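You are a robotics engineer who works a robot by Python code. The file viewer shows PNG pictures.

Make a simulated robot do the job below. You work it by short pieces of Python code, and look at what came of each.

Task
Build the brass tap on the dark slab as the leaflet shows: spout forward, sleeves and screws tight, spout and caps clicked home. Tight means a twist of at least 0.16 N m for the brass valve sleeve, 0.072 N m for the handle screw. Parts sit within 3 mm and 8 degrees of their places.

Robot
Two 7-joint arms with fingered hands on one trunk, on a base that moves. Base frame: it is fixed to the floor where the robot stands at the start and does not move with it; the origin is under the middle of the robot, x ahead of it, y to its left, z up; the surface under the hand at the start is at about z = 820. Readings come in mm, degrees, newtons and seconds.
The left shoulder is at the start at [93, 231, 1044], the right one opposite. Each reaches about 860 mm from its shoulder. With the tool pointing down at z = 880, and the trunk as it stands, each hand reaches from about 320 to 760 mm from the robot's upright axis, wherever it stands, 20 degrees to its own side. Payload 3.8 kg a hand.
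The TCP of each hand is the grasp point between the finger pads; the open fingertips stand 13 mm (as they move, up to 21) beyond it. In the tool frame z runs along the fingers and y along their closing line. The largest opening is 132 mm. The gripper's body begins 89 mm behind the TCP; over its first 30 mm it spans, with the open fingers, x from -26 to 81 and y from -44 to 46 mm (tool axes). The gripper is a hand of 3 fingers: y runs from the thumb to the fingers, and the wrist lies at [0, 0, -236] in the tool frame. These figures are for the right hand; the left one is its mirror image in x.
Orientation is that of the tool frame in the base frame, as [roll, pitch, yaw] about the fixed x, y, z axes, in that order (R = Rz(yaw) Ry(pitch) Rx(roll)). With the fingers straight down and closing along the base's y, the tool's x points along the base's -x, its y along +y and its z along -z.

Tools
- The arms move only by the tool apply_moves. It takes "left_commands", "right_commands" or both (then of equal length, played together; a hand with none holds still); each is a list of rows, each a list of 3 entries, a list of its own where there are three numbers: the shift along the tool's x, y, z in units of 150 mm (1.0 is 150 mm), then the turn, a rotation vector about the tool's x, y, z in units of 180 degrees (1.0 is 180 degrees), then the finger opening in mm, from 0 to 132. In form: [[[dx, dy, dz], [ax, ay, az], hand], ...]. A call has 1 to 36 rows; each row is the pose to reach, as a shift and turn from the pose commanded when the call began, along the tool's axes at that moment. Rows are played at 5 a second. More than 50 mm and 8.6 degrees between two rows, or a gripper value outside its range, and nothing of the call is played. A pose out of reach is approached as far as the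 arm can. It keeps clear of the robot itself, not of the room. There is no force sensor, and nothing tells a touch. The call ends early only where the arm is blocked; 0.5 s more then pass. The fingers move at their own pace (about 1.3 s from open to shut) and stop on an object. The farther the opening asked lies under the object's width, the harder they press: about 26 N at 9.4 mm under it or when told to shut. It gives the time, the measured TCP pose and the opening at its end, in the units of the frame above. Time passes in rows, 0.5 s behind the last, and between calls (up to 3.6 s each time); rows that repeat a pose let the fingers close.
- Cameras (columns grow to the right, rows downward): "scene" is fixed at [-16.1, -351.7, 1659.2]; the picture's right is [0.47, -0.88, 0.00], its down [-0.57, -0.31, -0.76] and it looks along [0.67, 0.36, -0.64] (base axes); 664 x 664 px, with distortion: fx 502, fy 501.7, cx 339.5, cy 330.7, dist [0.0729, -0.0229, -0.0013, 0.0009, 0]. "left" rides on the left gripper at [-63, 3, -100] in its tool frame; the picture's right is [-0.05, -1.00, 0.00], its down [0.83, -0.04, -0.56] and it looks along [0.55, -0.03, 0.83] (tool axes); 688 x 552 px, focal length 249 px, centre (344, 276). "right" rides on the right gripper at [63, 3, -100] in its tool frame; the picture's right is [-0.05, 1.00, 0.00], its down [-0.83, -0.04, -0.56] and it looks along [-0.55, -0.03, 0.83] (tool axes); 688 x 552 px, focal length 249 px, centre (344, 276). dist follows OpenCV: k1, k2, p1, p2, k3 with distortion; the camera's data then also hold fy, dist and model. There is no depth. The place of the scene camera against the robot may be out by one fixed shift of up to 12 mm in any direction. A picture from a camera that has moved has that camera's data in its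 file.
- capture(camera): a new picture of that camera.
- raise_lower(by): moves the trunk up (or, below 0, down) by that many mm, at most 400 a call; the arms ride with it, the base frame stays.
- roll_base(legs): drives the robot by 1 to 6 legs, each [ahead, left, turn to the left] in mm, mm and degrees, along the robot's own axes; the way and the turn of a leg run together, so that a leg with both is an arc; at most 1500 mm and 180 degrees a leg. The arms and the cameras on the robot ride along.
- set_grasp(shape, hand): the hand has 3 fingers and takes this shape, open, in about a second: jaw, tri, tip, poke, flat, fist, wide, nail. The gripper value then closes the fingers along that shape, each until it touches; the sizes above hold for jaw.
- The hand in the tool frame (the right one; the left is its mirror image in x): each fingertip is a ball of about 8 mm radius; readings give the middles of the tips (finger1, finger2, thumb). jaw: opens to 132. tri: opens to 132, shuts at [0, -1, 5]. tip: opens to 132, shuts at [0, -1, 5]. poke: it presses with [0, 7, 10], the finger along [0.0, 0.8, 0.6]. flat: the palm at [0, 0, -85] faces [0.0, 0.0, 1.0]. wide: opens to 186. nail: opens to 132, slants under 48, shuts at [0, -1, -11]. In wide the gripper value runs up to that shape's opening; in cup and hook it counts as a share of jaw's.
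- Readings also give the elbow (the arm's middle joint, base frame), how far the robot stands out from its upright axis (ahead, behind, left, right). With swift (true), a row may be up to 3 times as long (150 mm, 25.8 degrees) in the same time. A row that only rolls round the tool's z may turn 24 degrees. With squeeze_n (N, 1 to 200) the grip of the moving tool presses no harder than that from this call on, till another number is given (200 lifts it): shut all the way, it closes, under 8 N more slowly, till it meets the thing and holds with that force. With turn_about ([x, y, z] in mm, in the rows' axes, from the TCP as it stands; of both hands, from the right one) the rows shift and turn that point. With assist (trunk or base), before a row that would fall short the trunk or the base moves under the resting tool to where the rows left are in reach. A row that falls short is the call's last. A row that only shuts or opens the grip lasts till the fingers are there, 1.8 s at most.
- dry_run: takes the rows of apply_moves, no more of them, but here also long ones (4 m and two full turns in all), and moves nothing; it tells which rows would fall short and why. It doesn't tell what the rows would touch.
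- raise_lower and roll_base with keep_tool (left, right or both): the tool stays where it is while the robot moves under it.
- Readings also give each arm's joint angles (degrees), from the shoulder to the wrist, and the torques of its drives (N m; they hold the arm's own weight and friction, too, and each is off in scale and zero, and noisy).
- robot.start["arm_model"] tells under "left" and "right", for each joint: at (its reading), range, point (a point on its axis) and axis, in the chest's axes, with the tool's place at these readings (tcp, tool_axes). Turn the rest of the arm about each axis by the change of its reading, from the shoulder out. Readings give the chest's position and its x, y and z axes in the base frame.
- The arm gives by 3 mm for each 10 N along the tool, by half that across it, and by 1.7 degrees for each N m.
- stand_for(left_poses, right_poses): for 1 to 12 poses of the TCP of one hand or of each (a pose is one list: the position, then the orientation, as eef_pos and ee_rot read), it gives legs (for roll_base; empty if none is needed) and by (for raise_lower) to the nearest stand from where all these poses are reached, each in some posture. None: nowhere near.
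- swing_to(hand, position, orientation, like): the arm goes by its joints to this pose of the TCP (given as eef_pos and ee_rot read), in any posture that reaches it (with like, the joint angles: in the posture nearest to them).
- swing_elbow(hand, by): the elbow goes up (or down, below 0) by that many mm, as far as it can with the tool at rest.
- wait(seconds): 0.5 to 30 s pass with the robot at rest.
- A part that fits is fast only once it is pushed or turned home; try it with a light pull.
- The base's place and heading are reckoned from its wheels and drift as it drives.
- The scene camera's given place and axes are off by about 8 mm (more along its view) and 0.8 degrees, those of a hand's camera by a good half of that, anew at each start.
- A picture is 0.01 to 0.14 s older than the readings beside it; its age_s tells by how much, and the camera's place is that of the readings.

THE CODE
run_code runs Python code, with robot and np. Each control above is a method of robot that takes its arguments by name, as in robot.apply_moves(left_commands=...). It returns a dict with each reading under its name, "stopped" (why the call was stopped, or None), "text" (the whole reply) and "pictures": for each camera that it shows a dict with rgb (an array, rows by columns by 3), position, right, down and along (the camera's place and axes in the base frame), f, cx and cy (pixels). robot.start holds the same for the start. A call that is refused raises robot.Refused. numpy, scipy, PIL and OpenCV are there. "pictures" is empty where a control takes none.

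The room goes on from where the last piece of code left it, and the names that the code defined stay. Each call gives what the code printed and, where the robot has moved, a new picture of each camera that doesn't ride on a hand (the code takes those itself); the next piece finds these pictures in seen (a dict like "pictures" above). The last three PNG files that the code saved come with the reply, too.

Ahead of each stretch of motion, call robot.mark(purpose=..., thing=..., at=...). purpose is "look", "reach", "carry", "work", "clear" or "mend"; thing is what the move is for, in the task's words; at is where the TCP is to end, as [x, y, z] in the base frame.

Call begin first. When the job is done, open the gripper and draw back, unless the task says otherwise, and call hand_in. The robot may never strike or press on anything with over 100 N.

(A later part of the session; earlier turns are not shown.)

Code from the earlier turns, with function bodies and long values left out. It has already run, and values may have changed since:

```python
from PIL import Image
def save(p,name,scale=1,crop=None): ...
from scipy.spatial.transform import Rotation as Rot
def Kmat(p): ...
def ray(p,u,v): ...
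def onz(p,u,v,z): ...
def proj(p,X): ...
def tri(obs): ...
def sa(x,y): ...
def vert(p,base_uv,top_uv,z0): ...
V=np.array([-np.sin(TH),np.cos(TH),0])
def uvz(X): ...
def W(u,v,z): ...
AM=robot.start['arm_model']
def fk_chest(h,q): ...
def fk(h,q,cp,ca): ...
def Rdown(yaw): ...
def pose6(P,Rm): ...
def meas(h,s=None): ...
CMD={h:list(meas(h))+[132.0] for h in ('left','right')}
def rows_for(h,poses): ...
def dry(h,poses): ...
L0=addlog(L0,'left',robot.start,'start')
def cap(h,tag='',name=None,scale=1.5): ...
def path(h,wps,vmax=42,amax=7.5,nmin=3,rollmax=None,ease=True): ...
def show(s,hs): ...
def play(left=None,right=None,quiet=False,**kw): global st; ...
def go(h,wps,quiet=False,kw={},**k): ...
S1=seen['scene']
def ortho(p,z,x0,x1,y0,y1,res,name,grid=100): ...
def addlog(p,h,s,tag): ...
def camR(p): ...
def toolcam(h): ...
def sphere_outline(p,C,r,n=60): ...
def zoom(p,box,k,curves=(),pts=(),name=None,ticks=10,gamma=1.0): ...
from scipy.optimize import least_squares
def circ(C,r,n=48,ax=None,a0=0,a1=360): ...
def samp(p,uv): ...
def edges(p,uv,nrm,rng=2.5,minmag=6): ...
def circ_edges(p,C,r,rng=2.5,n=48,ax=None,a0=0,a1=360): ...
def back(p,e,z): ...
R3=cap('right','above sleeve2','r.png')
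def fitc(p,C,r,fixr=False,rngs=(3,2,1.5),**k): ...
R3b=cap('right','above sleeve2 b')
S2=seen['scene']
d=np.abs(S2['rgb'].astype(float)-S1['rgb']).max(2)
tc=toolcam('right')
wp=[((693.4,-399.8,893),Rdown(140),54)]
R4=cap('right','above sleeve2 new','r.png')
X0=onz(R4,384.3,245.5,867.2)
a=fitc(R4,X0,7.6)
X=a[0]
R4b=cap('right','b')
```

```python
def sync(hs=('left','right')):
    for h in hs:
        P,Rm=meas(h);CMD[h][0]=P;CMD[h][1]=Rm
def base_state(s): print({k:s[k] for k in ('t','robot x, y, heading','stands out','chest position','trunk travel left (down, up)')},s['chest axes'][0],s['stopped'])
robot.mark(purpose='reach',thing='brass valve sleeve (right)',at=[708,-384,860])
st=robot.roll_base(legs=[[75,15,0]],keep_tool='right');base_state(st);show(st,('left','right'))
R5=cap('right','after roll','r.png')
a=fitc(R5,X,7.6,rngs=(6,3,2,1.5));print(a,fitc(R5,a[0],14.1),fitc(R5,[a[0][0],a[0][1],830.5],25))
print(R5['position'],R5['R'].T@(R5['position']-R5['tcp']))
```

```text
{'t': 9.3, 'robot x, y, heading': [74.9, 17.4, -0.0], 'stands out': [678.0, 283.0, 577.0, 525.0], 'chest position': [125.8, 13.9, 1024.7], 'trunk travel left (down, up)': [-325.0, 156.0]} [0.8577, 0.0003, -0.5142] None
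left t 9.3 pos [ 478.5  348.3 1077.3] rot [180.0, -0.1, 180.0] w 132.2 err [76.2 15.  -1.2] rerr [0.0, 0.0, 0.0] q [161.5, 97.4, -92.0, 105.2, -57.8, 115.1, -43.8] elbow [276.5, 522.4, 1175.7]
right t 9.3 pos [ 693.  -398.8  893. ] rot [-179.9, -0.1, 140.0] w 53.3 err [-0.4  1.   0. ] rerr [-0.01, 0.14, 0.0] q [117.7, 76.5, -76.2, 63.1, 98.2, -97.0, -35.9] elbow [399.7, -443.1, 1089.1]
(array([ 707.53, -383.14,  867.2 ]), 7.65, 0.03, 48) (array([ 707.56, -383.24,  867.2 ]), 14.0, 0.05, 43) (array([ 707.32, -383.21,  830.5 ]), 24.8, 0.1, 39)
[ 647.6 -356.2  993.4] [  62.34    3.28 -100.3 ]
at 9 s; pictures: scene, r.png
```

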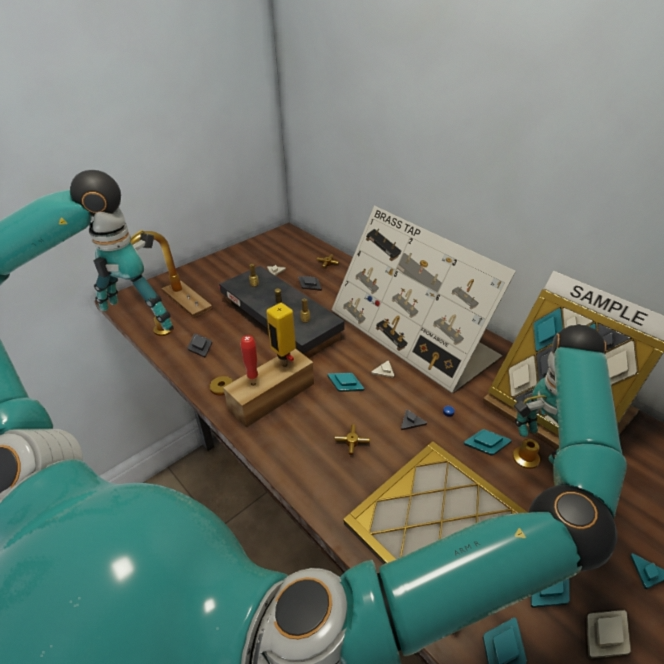

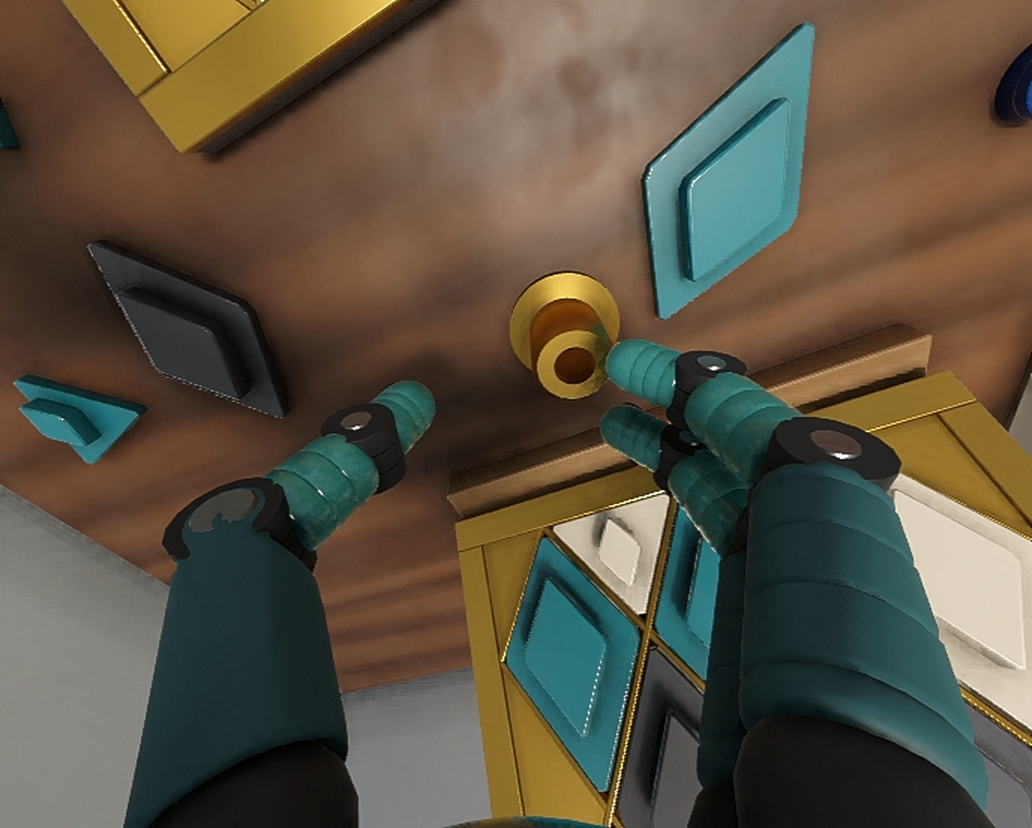

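```python
CMD['left'][0]=np.array([477.8,348.5,1077.8]);CMD['left'][1]=Rdown(180)
X=a[0]
tgt=X[:2]-(Rdown(140)@np.array([-1.0,1.0,0]))[:2]
r=go('right',[((tgt[0]-1,tgt[1]-1,886),Rdown(140),54),((*tgt,859),Rdown(140),50)],vmax=14)
R6=cap('right','around sleeve2','r.png')
print(R6['position'],R6['R'].T@(R6['position']-R6['tcp']))
a=fitc(R6,X,7.6,rngs=(6,3,2,1.5));print(a,fitc(R6,a[0],14.1),fitc(R6,[a[0][0],a[0][1],830.5],25))
zoom(R6,(240,180,460,350),5,[proj(R6,circ(X,14)),proj(R6,circ([X[0],X[1],830.5],25))]+[sphere_outline(tc,t,8) for t in R6['tips']],name='a.png')
```

```text
right t 10.5 pos [ 703.8 -384.5  857.7] rot [-179.8, -0.1, 140.0] w 49.6 err [-2.33 -1.24 -1.3 ] rerr [-0.09, 0.21, 0.0] q [114.5, 73.6, -75.9, 62.7, 97.3, -93.6, -34.3] elbow [407.9, -432.6, 1073.9]
[ 658.8 -339.1  960.9] [  63.83    5.49 -103.11]
(array([ 708.06, -383.17,  867.2 ]), 7.77, 0.03, 48) (array([ 708.13, -383.18,  867.2 ]), 14.14, 0.03, 48) (array([ 707.88, -383.03,  830.5 ]), 25.1, 0.04, 35)
at 11 s; pictures: scene, r.png, a.png
```

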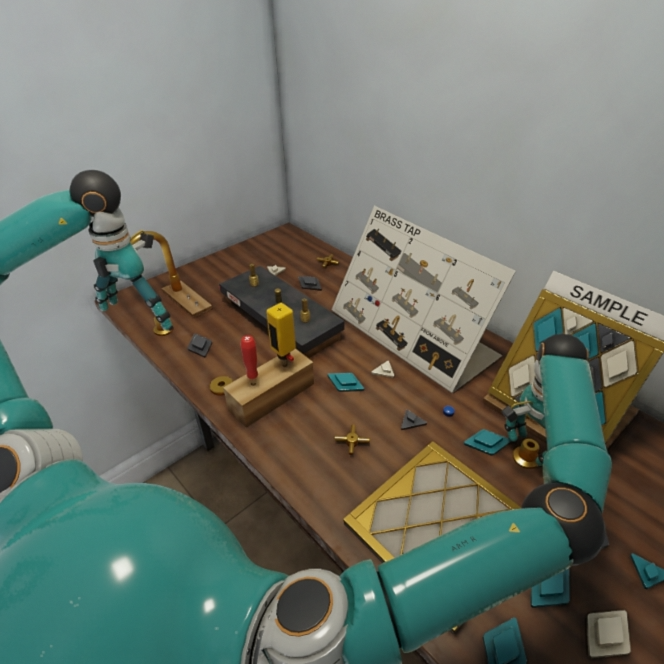

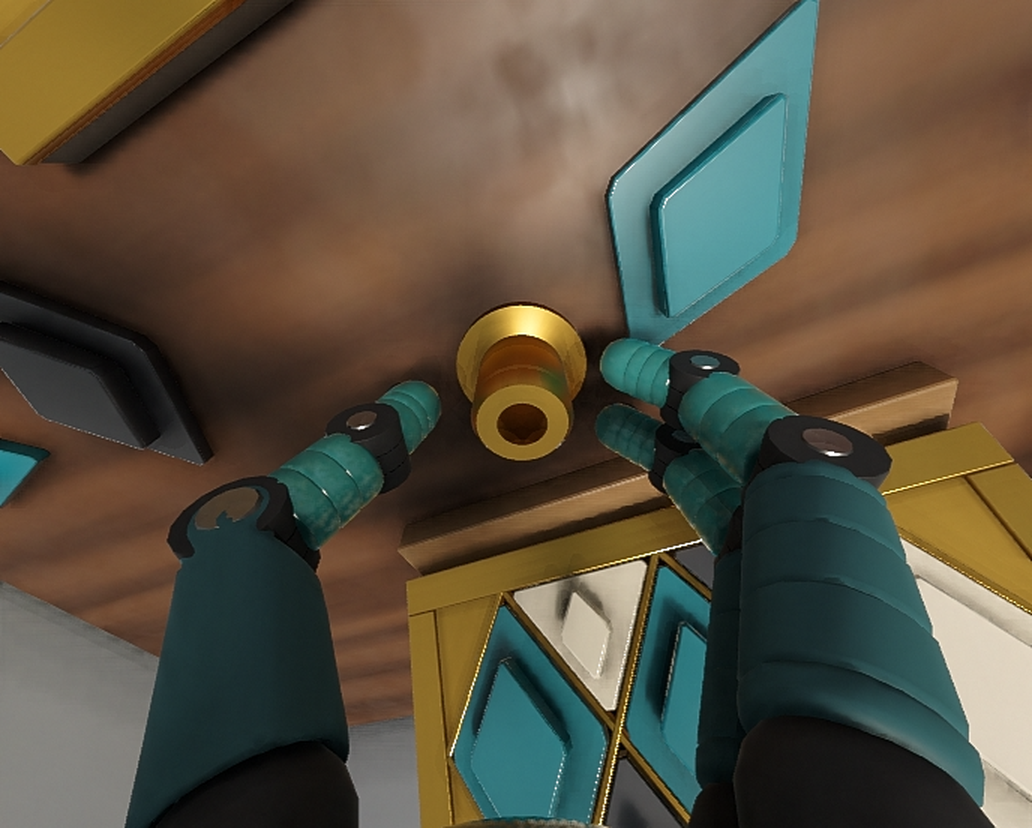

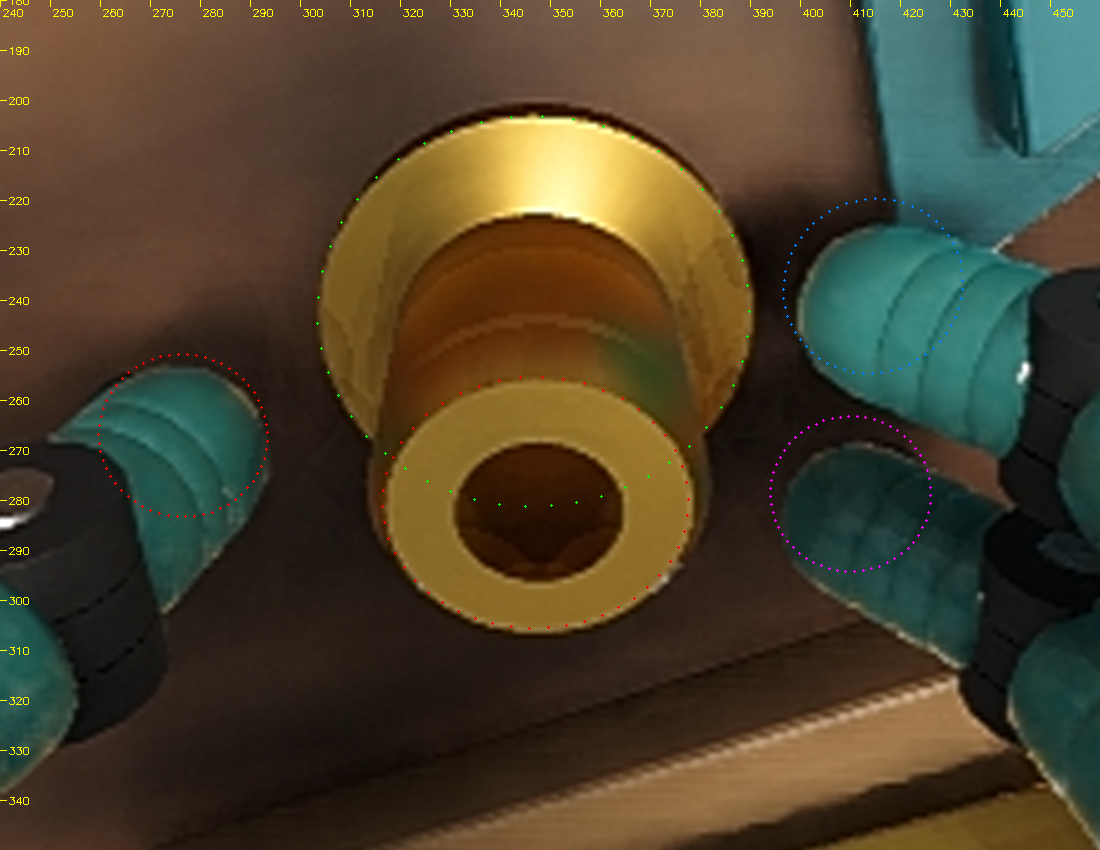

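```python
def grip(h,w,n=1,**kw):
    P,Rm,_=CMD[h];return play(**{h:[(P,Rm,w)]*n},**kw)
r=grip('right',0);print(r['right_fingertips'])
R7=cap('right','gripped sleeve2')
robot.mark(purpose='carry',thing='brass valve sleeve (right)',at=[660,-350,960])
P=CMD['right'][0]
r=go('right',[(P+[0,0,30],Rdown(140),0),((660,-350,960),Rdown(150),0)],vmax=30);print(r['right_fingertips'])
R8=cap('right','lifted sleeve2','r.png')
def intool(p):
    q=dict(p);q.update(toolcam(p['hand']));return q
for p in (R6,R7,R8):
    q=intool(p)
    C=onz(q,347.6,282,-8)
    a=fitc(q,C,7.7,rngs=(8,4,2,1.5));print(a,fitc(q,a[0],14.1),fitc(q,a[0]+[0,0,36.7],25))
ims=[zoom(p,(270,180,430,330),4) for p in (R7,R8)]
Image.fromarray(np.hstack(ims)).save('a.png')
```

```text
right t 12.0 pos [ 704.7 -383.   859.4] rot [-179.9, -0.1, 140.0] w 23.6 err [-1.43  0.26  0.4 ] rerr [-0.01, 0.14, 0.0] q [114.5, 73.6, -75.9, 62.7, 97.4, -93.6, -34.3] elbow [407.9, -432.6, 1073.9]
[[12.6, 15.5, 5.8], [-12.6, 22.4, 5.1], [0.1, -22.7, 4.1]]
right t 13.5 pos [ 658.7 -351.4  960.8] rot [-179.9, 0.2, 150.0] w 22.6 err [-1.3 -1.4  0.8] rerr [-0.19, -0.12, -0.0] q [123.0, 79.0, -71.7, 74.5, 100.1, -105.0, -34.7] elbow [388.2, -450.4, 1117.5]
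[[12.2, 16.2, 3.8], [-11.3, 21.7, 4.7], [-0.2, -18.3, 2.8]]
(array([-3.33,  1.35, -8.  ]), 7.72, 0.03, 48) (array([-3.38,  1.38, -8.  ]), 14.07, 0.04, 48) (array([-3.31,  1.48, 28.7 ]), 25.03, 0.04, 36)
(array([-3.05,  0.55, -8.  ]), 7.64, 0.03, 48) (array([-3.07,  0.55, -8.  ]), 13.97, 0.03, 48) (array([-3.31,  0.59, 28.7 ]), 25.03, 0.07, 31)
(array([-4.73,  2.32, -8.  ]), 7.61, 0.07, 48) (array([-4.72,  2.32, -8.  ]), 13.88, 0.16, 47) (array([-3.34,  1.31, 28.7 ]), 24.94, 0.17, 34)
at 14 s; pictures: scene, r.png, a.png
```

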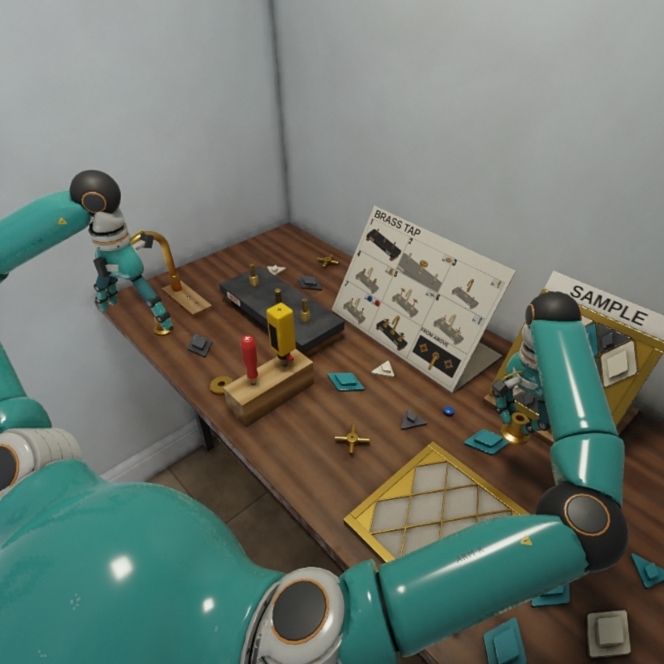

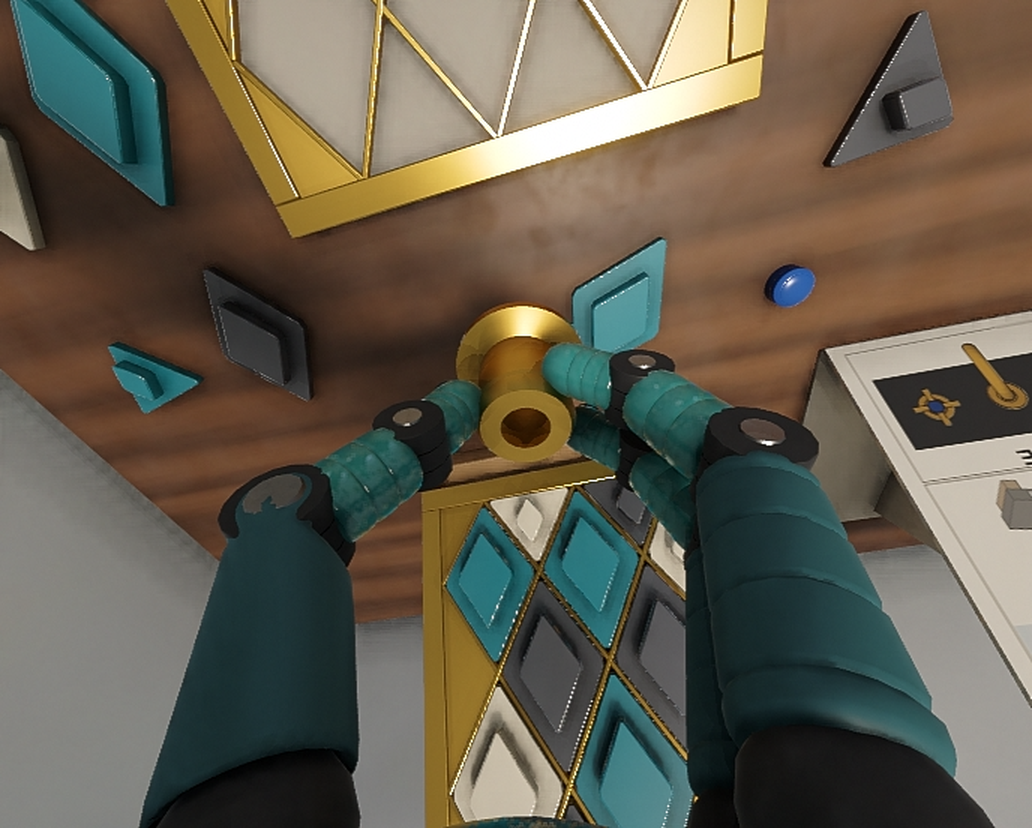

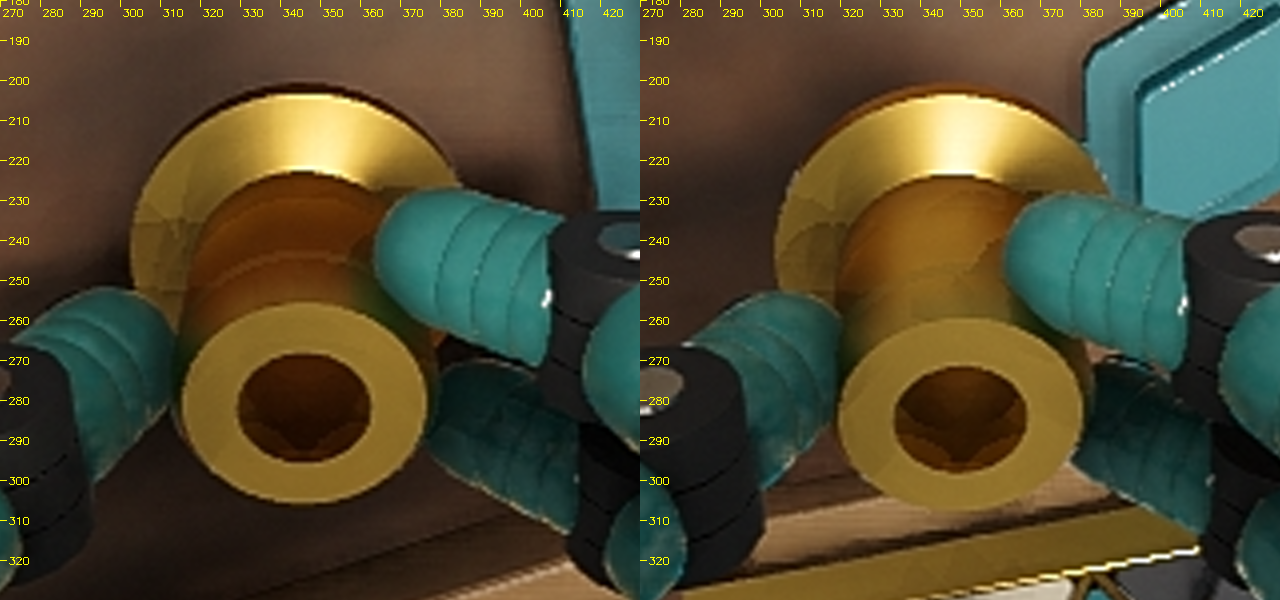

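```python
def onplane(p,u,v,P0,n):
    o,w=ray(p,u,v);return o+w*((np.array(P0)-o)@n)/(w@n)
S3=seen['scene']
B=onz(S3,*sa(333,365),836);print('spout base',uvz(B))
for nm,q in dict(top=(148,234.5),outlet=(131.5,266),side=(128.5,253),neck=(165,248),collar=(173.3,275)).items():
    print(nm,uvz(onplane(S3,*q,B,V)))
zoom(S3,(110,215,220,325),9,name='a.png')
print(uvz([74.9,16,0]))
# elbow circle for a tool pose
def ik_all(h,P,Rm,cp,ca,q0=None,n=12):
    m=AM[h];lo,hi=np.array(m['range']).T;out=[]
    rs=np.random.RandomState(0)
    for k in range(n):
        x0=np.clip(np.array(q0 if q0 is not None else m['at'])+(rs.randn(7)*25 if k else 0),lo+1,hi-1)
        def f(q):
            T,Rt,_,_=fk(h,q,cp,ca);return np.r_[T-P,200*Rot.from_matrix(Rt@Rm.T).as_rotvec(),0.002*(q-x0)]
        s=least_squares(f,x0,bounds=(lo,hi),max_nfev=60)
        if np.linalg.norm(s.fun[:6])<1: out.append((s.x,fk(h,s.x,cp,ca)[2][3]))
    return out
yt=180-19
def WP(u,v,z,yaw): return pose6(W(u,v,z),Rdown(yaw))
Lp=[WP(448,440,835,yt),WP(555,834,990,yt),WP(697,525,1060,yt),WP(697,525,890,yt),WP(445,708,860,yt),WP(697,630,920,yt)]
Rp=[WP(697,420,920,yt),WP(570,130,840,yt),WP(472,338,1000,yt),WP(697,420,1110,yt)]
r=robot.stand_for(left_poses=Lp,right_poses=Rp);print(r['text'])
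r=robot.stand_for(left_poses=[WP(963,659,840,yt),WP(697,630,960,yt)]);print(r['text'])
```

```text
spout base [552.15 828.53 836.  ]
top [ 516.66  828.53 1016.39]
outlet [454.03 828.53 949.6 ]
side [456.86 828.53 986.68]
neck [550.08 828.53 964.1 ]
collar [553.23 828.53 877.76]
[65.61 39.51  0.  ]
legs: [[225.0, 150.0, 0.0]]
by: 100.0
legs: [[300.0, 375.0, 0.0], [0.0, 0.0, -60.0]]
by: 0.0
at 14 s; pictures: scene, a.png
```

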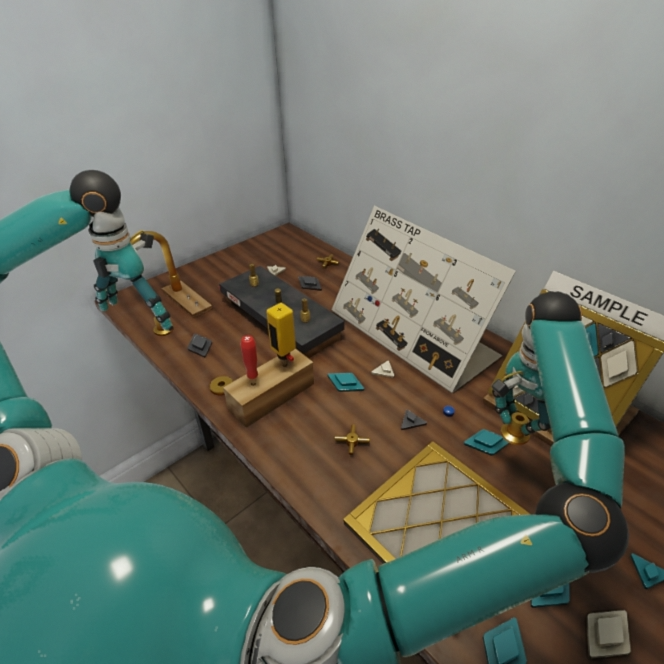

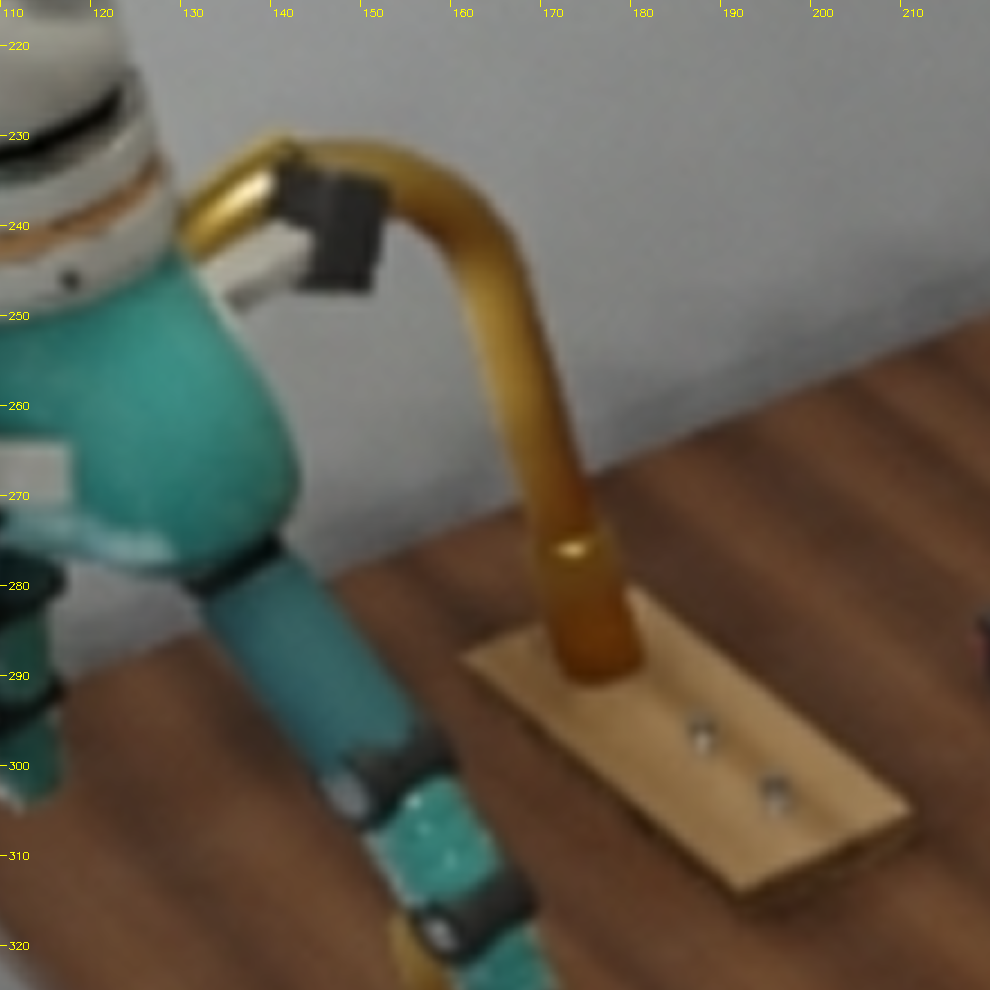

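```python
def leg_to(u,v,head):
    x,y,hd=st['robot x, y, heading'];T=W(u,v,0)[:2]-[x,y];c,s=np.cos(np.radians(hd)),np.sin(np.radians(hd))
    d=np.array([c*T[0]+s*T[1],-s*T[0]+c*T[1]]);th=np.radians(head-hd)
    if abs(th)>1e-3:
        Vm=np.array([[np.sin(th),-(1-np.cos(th))],[1-np.cos(th),np.sin(th)]])/th;d=np.linalg.solve(Vm,d)
    return [float(d[0]),float(d[1]),float(head-hd)]
C0={'right':np.array([62.5,3.0,-101.0])}
robot.mark(purpose='reach',thing='brass ring (flange) for the spout',at=[567,270,835])
st=robot.raise_lower(by=90);base_state(st);show(st,('left','right'))
L1=cap('left','raised')
leg=leg_to(160,370,-19);print(leg)
st=robot.roll_base(legs=[leg]);base_state(st);sync();show(st,('left','right'))
print(uvz(st['robot x, y, heading']),uvz(st['left_elbow']),uvz(st['left_eef_pos']),uvz(st['right_eef_pos']))
L2=cap('left','standA','l.png');R9=cap('right','standA','r.png')
```

```text
{'t': 15.2, 'robot x, y, heading': [74.9, 17.4, -0.0], 'stands out': [636.0, 280.0, 572.0, 509.0], 'chest position': [101.6, 14.8, 1118.8], 'trunk travel left (down, up)': [-415.0, 66.0]} [0.9306, 0.0003, -0.3662] None
left t 15.2 pos [ 478.7  349.4 1165.4] rot [180.0, -0.2, 180.0] w 132.2 err [ 0.9  0.9 87.6] rerr [0.0, 0.2, 0.0] q [133.1, 93.1, -73.8, 101.7, -60.6, 115.0, -45.1] elbow [273.7, 515.9, 1264.9]
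right t 15.2 pos [ 660.4 -350.1 1046.8] rot [-179.8, -0.6, 150.1] w 22.6 err [ 0.4 -0.1 86.8] rerr [0.13, 0.62, 0.1] q [100.1, 66.1, -45.1, 65.7, 83.4, -115.3, -38.3] elbow [398.3, -427.1, 1162.0]
[148.55207089873886, 310.41497371513185, -19.0]
{'t': 18.6, 'robot x, y, heading': [267.6, 296.8, -20.1], 'stands out': [635.0, 280.0, 571.0, 510.0], 'chest position': [294.1, 287.8, 1119.9], 'trunk travel left (down, up)': [-416.0, 65.0]} [0.8748, -0.3178, -0.3658] None
left t 18.6 pos [ 762.5  473.1 1168.3] rot [-180.0, 0.2, 160.2] w 132.2 err [0. 0. 0.] rerr [0.0, 0.0, 0.0] q [133.4, 93.1, -73.8, 101.6, -60.5, 115.1, -45.0] elbow [626.9, 698.5, 1263.5]
right t 18.6 pos [ 695.  -245.1 1049. ] rot [-179.8, -0.3, 130.0] w 22.5 err [0. 0. 0.] rerr [0.0, 0.0, 0.0] q [100.4, 66.3, -45.1, 65.6, 83.4, -115.4, -38.4] elbow [427.0, -225.9, 1165.7]
[156.39 367.75 -20.1 ] [ 365.34  864.54 1263.5 ] [ 566.93  695.57 1168.3 ] [ 736.93   -5.48 1049.  ]
at 19 s; pictures: scene, l.png, r.png
```

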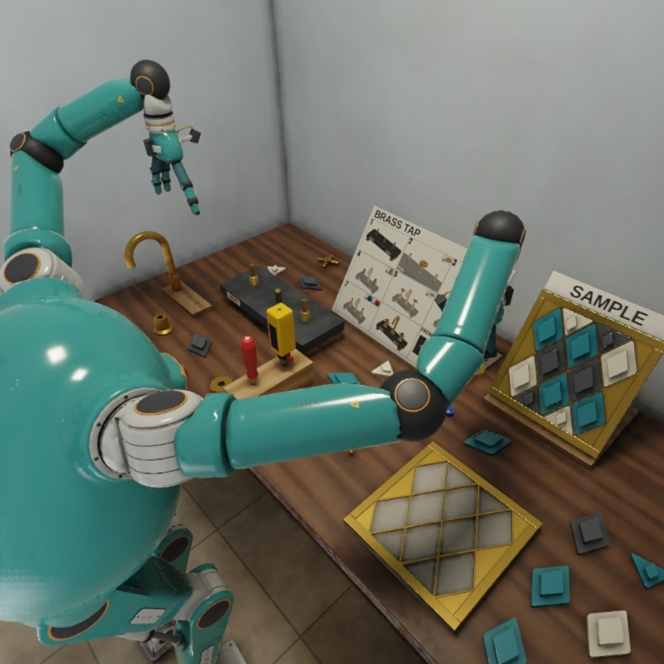

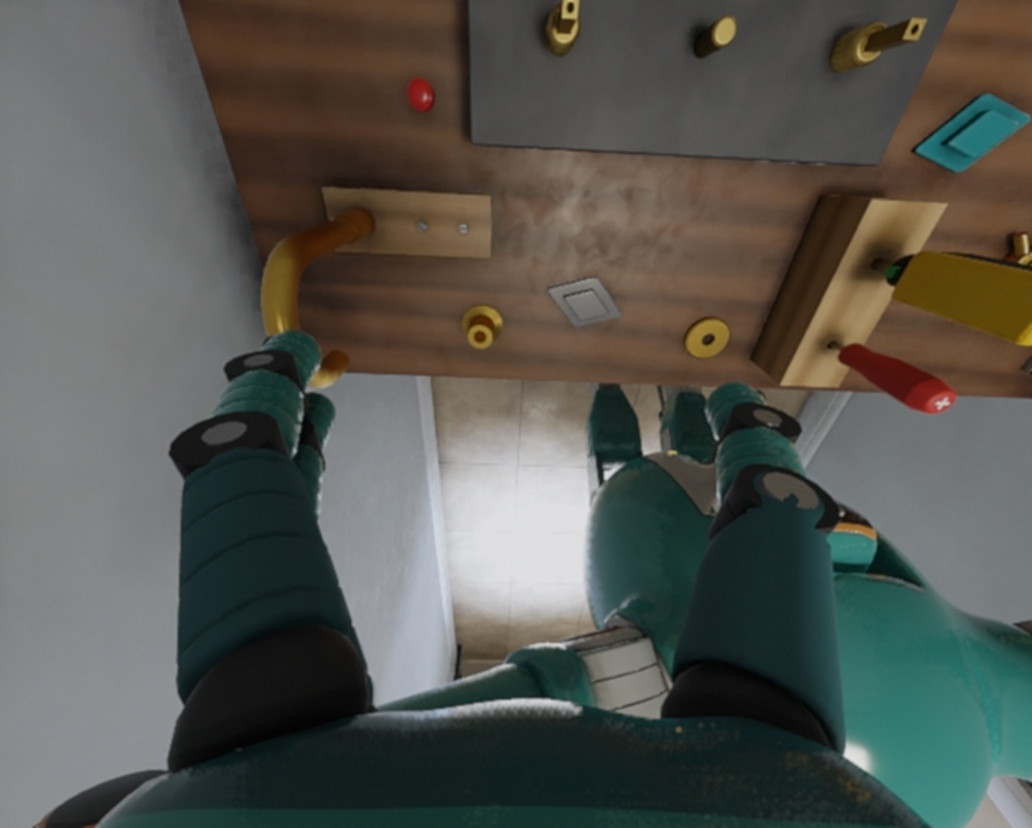

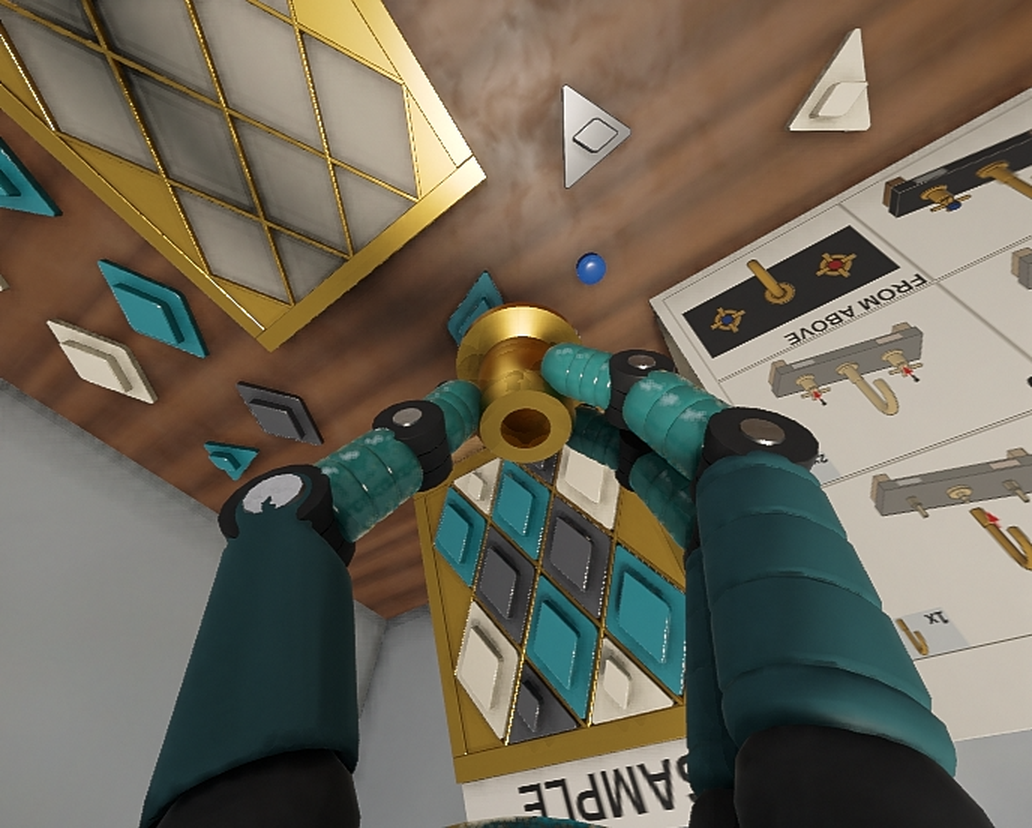

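```python
CMD['left'][1]=Rdown(160);CMD['right'][1]=Rdown(130)
def l15(x,y): return (x/1.5-0.17,y/1.5-0.17)
print('ring',uvz(onz(L2,*l15(708,338),836)))
for nm,a,b in [('hot top',l15(570,8),(205+330/7,250+105/7)),('mid top',l15(725,29),(205+511/7,250+283/7)),('cold top',l15(917,28),(205+697/7,250+348/7)),('slab FL',l15(472,144),(205+102/7,250+243/7)),('slab FR',l15(880,164),(205+680/7,250+668/7)),('red top',l15(942,403),(205+294/7,250+617/7)),('sleeve',l15(482,338),sa(252,510))]:
    X_,res=tri([(L2,*a),(S1,*b)]);print(nm,uvz(X_),res)
zoom(L2,(300,0,660,130),3.5,name='a.png',ticks=20)
zoom(R9,(440,80,688,460),3,name='b.png',ticks=20)
print(dry('left',[(W(520,560,1030),Rdown(200),90),(W(450,445,900),Rdown(245),80),(W(448,440,835),Rdown(245),80)]))
print(st['left_joint angles'])
```

```text
ring [460.71 456.49 836.  ]
hot top [711.15 666.84 920.54] [3.5, 3.5]
mid top [710.04 554.16 897.13] [4.0, 4.0]
cold top [708.12 442.67 928.95] [3.4, 3.4]
slab FL [641.19 738.98 850.54] [2.1, 2.1]
slab FR [638.56 373.23 866.16] [2.5, 2.5]
red top [ 475.9   338.97 1005.53] [0.7, 0.7]
sleeve [453.71 732.38 841.37] [0.4, 0.4]
every row is in reach
left fingertips at the last pose, as now bent (base frame): [[505.0, 312.0, 830.0], [495.0, 290.0, 830.0], [635.0, 238.0, 831.0]]
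[133.4, 93.1, -73.8, 101.6, -60.5, 115.1, -45.0]
at 19 s; pictures: scene, a.png, b.png
```

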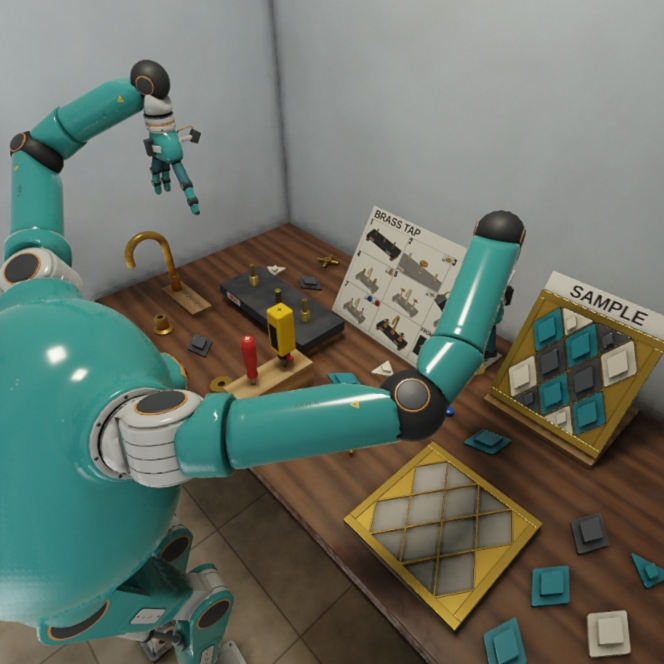

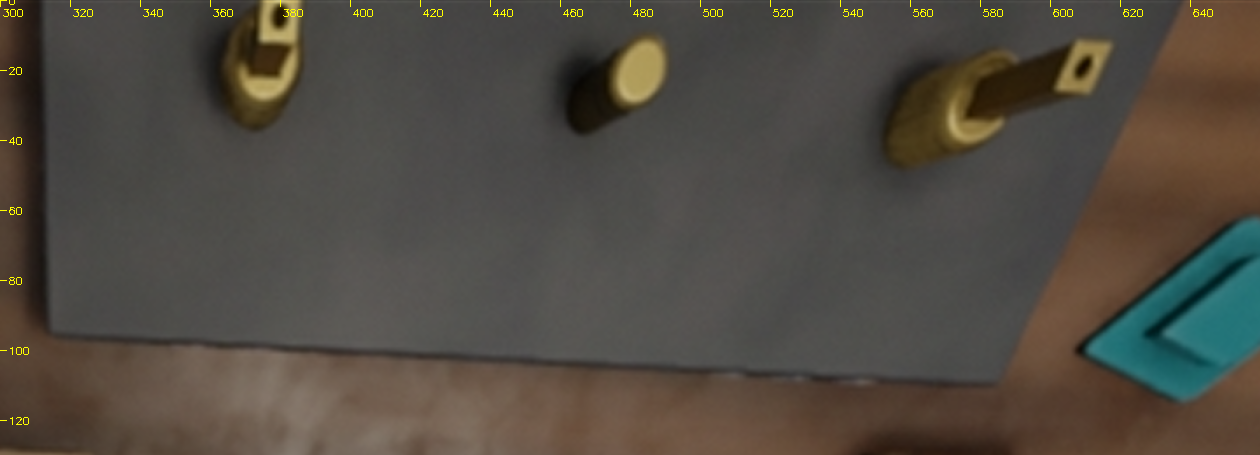

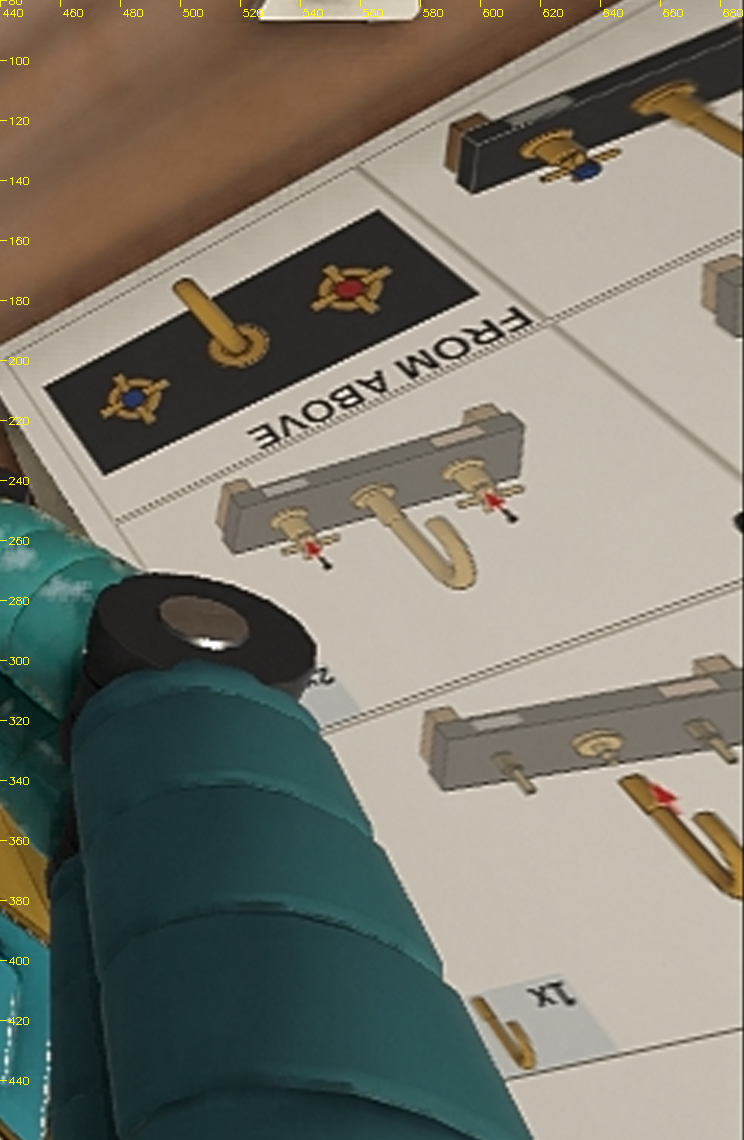

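```python
robot.mark(purpose='reach',thing='brass ring (flange) for the spout',at=[float(x) for x in W(458,455,835)])
r=go('left',[(W(520,590,1030),Rdown(203),110)])
L3=cap('left','way to ring','l.png')
print(uvz(st['left_elbow']),st['stands out'])
for p in (L0,L1,L2,L3): print(p['R'].T@(p['position']-p['tcp']),np.degrees(Rot.from_matrix(p['R'].T@camR(p)).as_rotvec()))
```

```text
left t 20.4 pos [ 684.3  387.  1028.7] rot [-179.8, 0.2, -157.2] w 107.0 err [ 0.55 -1.56 -1.3 ] rerr [-0.11, -0.26, -0.2] q [127.6, 89.2, -81.3, 130.4, -63.7, 90.1, 21.4] elbow [652.3, 685.6, 1253.3]
[ 393.55  860.62 1253.3 ] [635.0, 280.0, 562.0, 509.0]
[-64.13   3.2  -99.61] [-25.91  27.25 -90.1 ]
[ -60.55    2.2  -101.11] [-25.78  27.14 -90.09]
[ -61.42    3.07 -100.29] [-25.96  27.34 -89.83]
[-61.76   4.32 -99.7 ] [-25.99  27.25 -90.1 ]
at 20 s; pictures: scene, l.png
```

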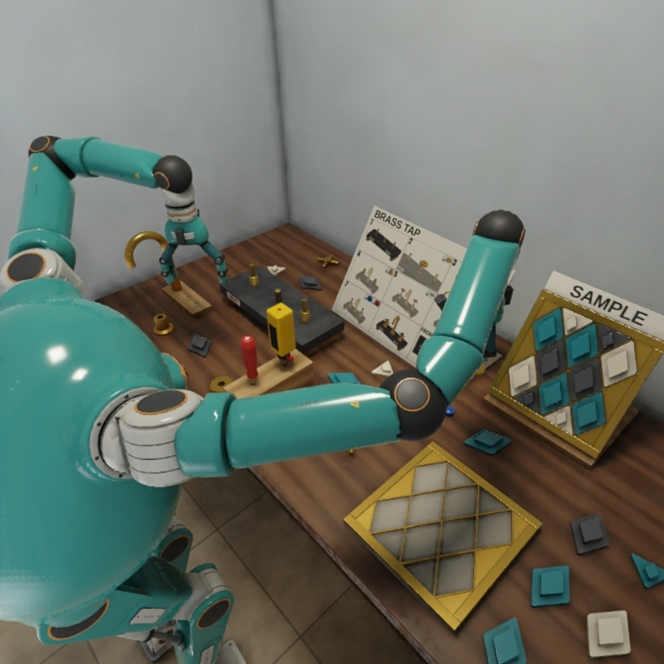

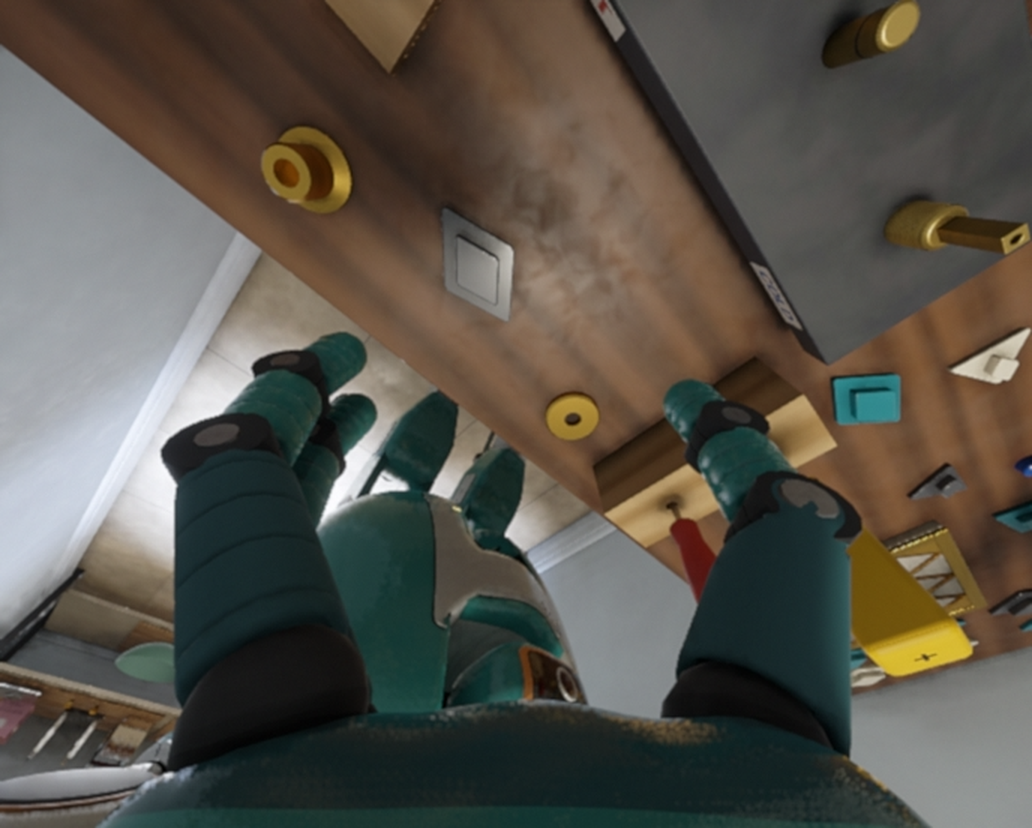

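```python
def toolcam(h):
    s=1 if h=='right' else -1
    c=np.array([62.6*s,3.0,-100.4]);Rm=Rot.from_rotvec(np.radians([-25.92,-27.25*s,90.02*s])).as_matrix()
    return dict(position=c,right=Rm[:,0],down=Rm[:,1],along=Rm[:,2],f=249.3,cx=344.,cy=276.)
def toolpose(p):
    t=toolcam(p['hand']);Rm=camR(p)@camR(t).T;u_,_,vt=np.linalg.svd(Rm);Rm=u_@vt
    return np.array(p['position'])-Rm@t['position'],Rm
def multic(ps,C,r,iters=2,rngs=(3,2,1.5),**k):
    C=np.array(C,float);cs=[C.copy() for p in ps]
    for it in range(iters):
        obs=[];rr=[]
        for i,p in enumerate(ps):
            c0=onz(p,*proj(p,cs[i])[0],C[2])
            a=fitc(p,c0,r,rngs=rngs,**k);cs[i]=a[0];rr.append(a[1:]);obs.append((p,*proj(p,a[0])[0]))
        C,res=tri(obs)
    return C,res,rr
for nm,a,b,r_ in [('ring',l15(708,338),l15(572,416),24),('mid',l15(725,29),l15(898,24),7),('cold',l15(917,28),l15(1015,238),2.5),('sleeve',l15(482,338),l15(287,173),7.5)]:
    X_,res=tri([(L2,*a),(L3,*b)]);print(nm,uvz(X_),res)
    C,res,rr=multic([L2,L3],X_,r_);print('   ',uvz(C),res,rr)
for nm,a,b in [('slab FR',l15(880,164),l15(829,362)),('block corner',l15(780,386),l15(603,514)),('block corner2',l15(869,198),l15(803,396)),('block foot',l15(752,358),l15(593,467))]:
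    X_,res=tri([(L2,*a),(L3,*b)]);print(nm,uvz(X_),res)
Image.fromarray(np.hstack([zoom(L3,(350,245,420,315),8),zoom(L2,(437,190,507,260),8)])).save('a.png')
zoom(L3,(530,0,688,190),5,name='b.png')
```

```text
ring [464.63 461.94 844.83] [0.6, 0.6]
    [470.7  472.97 864.35] [0.2, 0.2] [(23.33, 0.59, 48), (22.4, 0.5, 48)]
mid [711.52 555.55 908.14] [1.0, 1.0]
    [709.97 556.13 910.78] [1.4, 1.4] [(6.63, 0.14, 48), (6.6, 0.16, 48)]
cold [709.56 446.39 936.46] [0.0, 0.0]
    [708.71 447.83 937.61] [0.6, 0.6] [(1.97, 0.06, 48), (1.99, 0.1, 48)]
sleeve [459.65 731.45 852.51] [1.7, 1.7]
    [456.4  735.27 842.46] [0.8, 0.8] [(7.2, 0.06, 48), (7.82, 0.06, 48)]
slab FR [640.96 382.8  877.95] [1.3, 1.3]
block corner [427.34 383.74 888.9 ] [1.5, 1.5]
block corner2 [614.06 385.57 891.58] [2.2, 2.2]
block foot [432.79 387.03 828.53] [0.1, 0.1]
at 20 s; pictures: a.png, b.png
```

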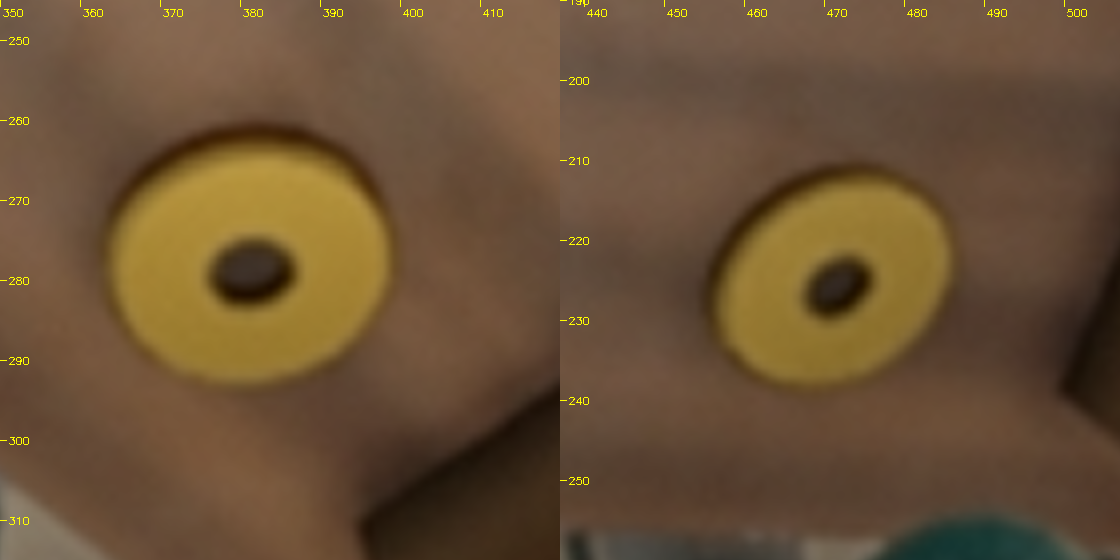

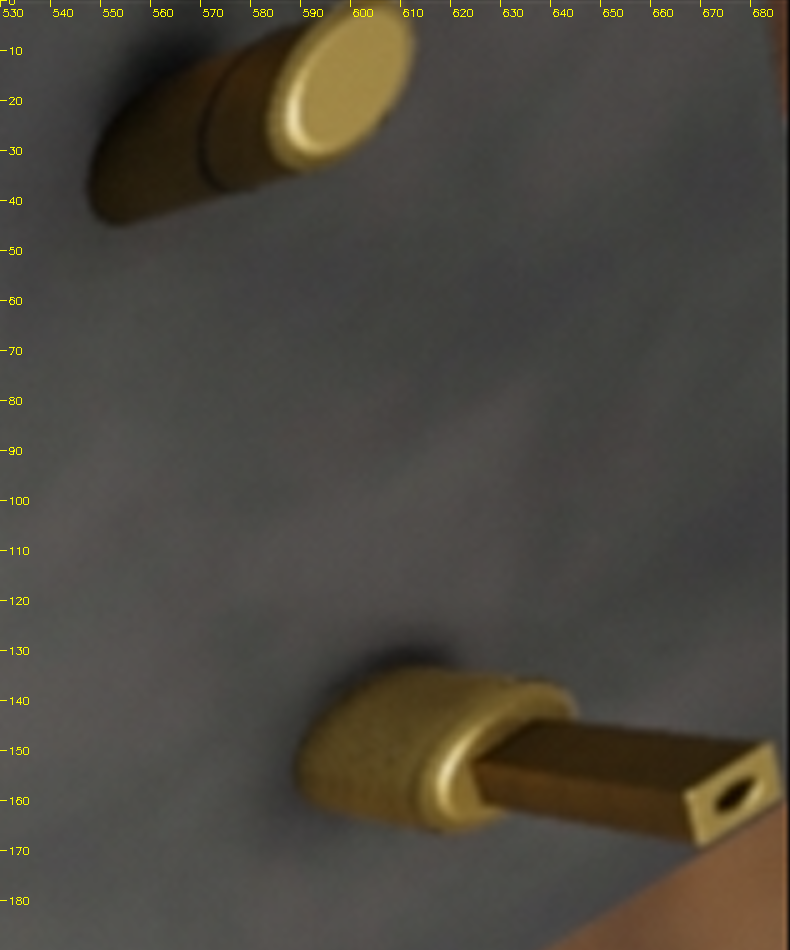

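```python
print(uvz(onz(L3,381.4,279,836)))
r=go('left',[(W(466,470,930),Rdown(238),82),(W(461,458,880),Rdown(248),74)],vmax=36)
L4=cap('left','above ring','l.png')
print(uvz(st['left_elbow']),[uvz(toolpose(L4)[0])])
```

```text
[460.25 454.54 836.  ]
left t 22.5 pos [583.5 282.2 880.4] rot [-179.8, -0.3, -111.9] w 73.6 err [-1.49 -0.76  0.4 ] rerr [-0.35, -0.07, 0.1] q [121.4, 57.4, -94.9, 140.3, -87.9, 69.5, 104.8] elbow [731.6, 527.2, 1218.1]
[ 520.1   736.66 1218.1 ] [array([459.18, 458.23, 879.43])]
at 22 s; pictures: scene, l.png
```

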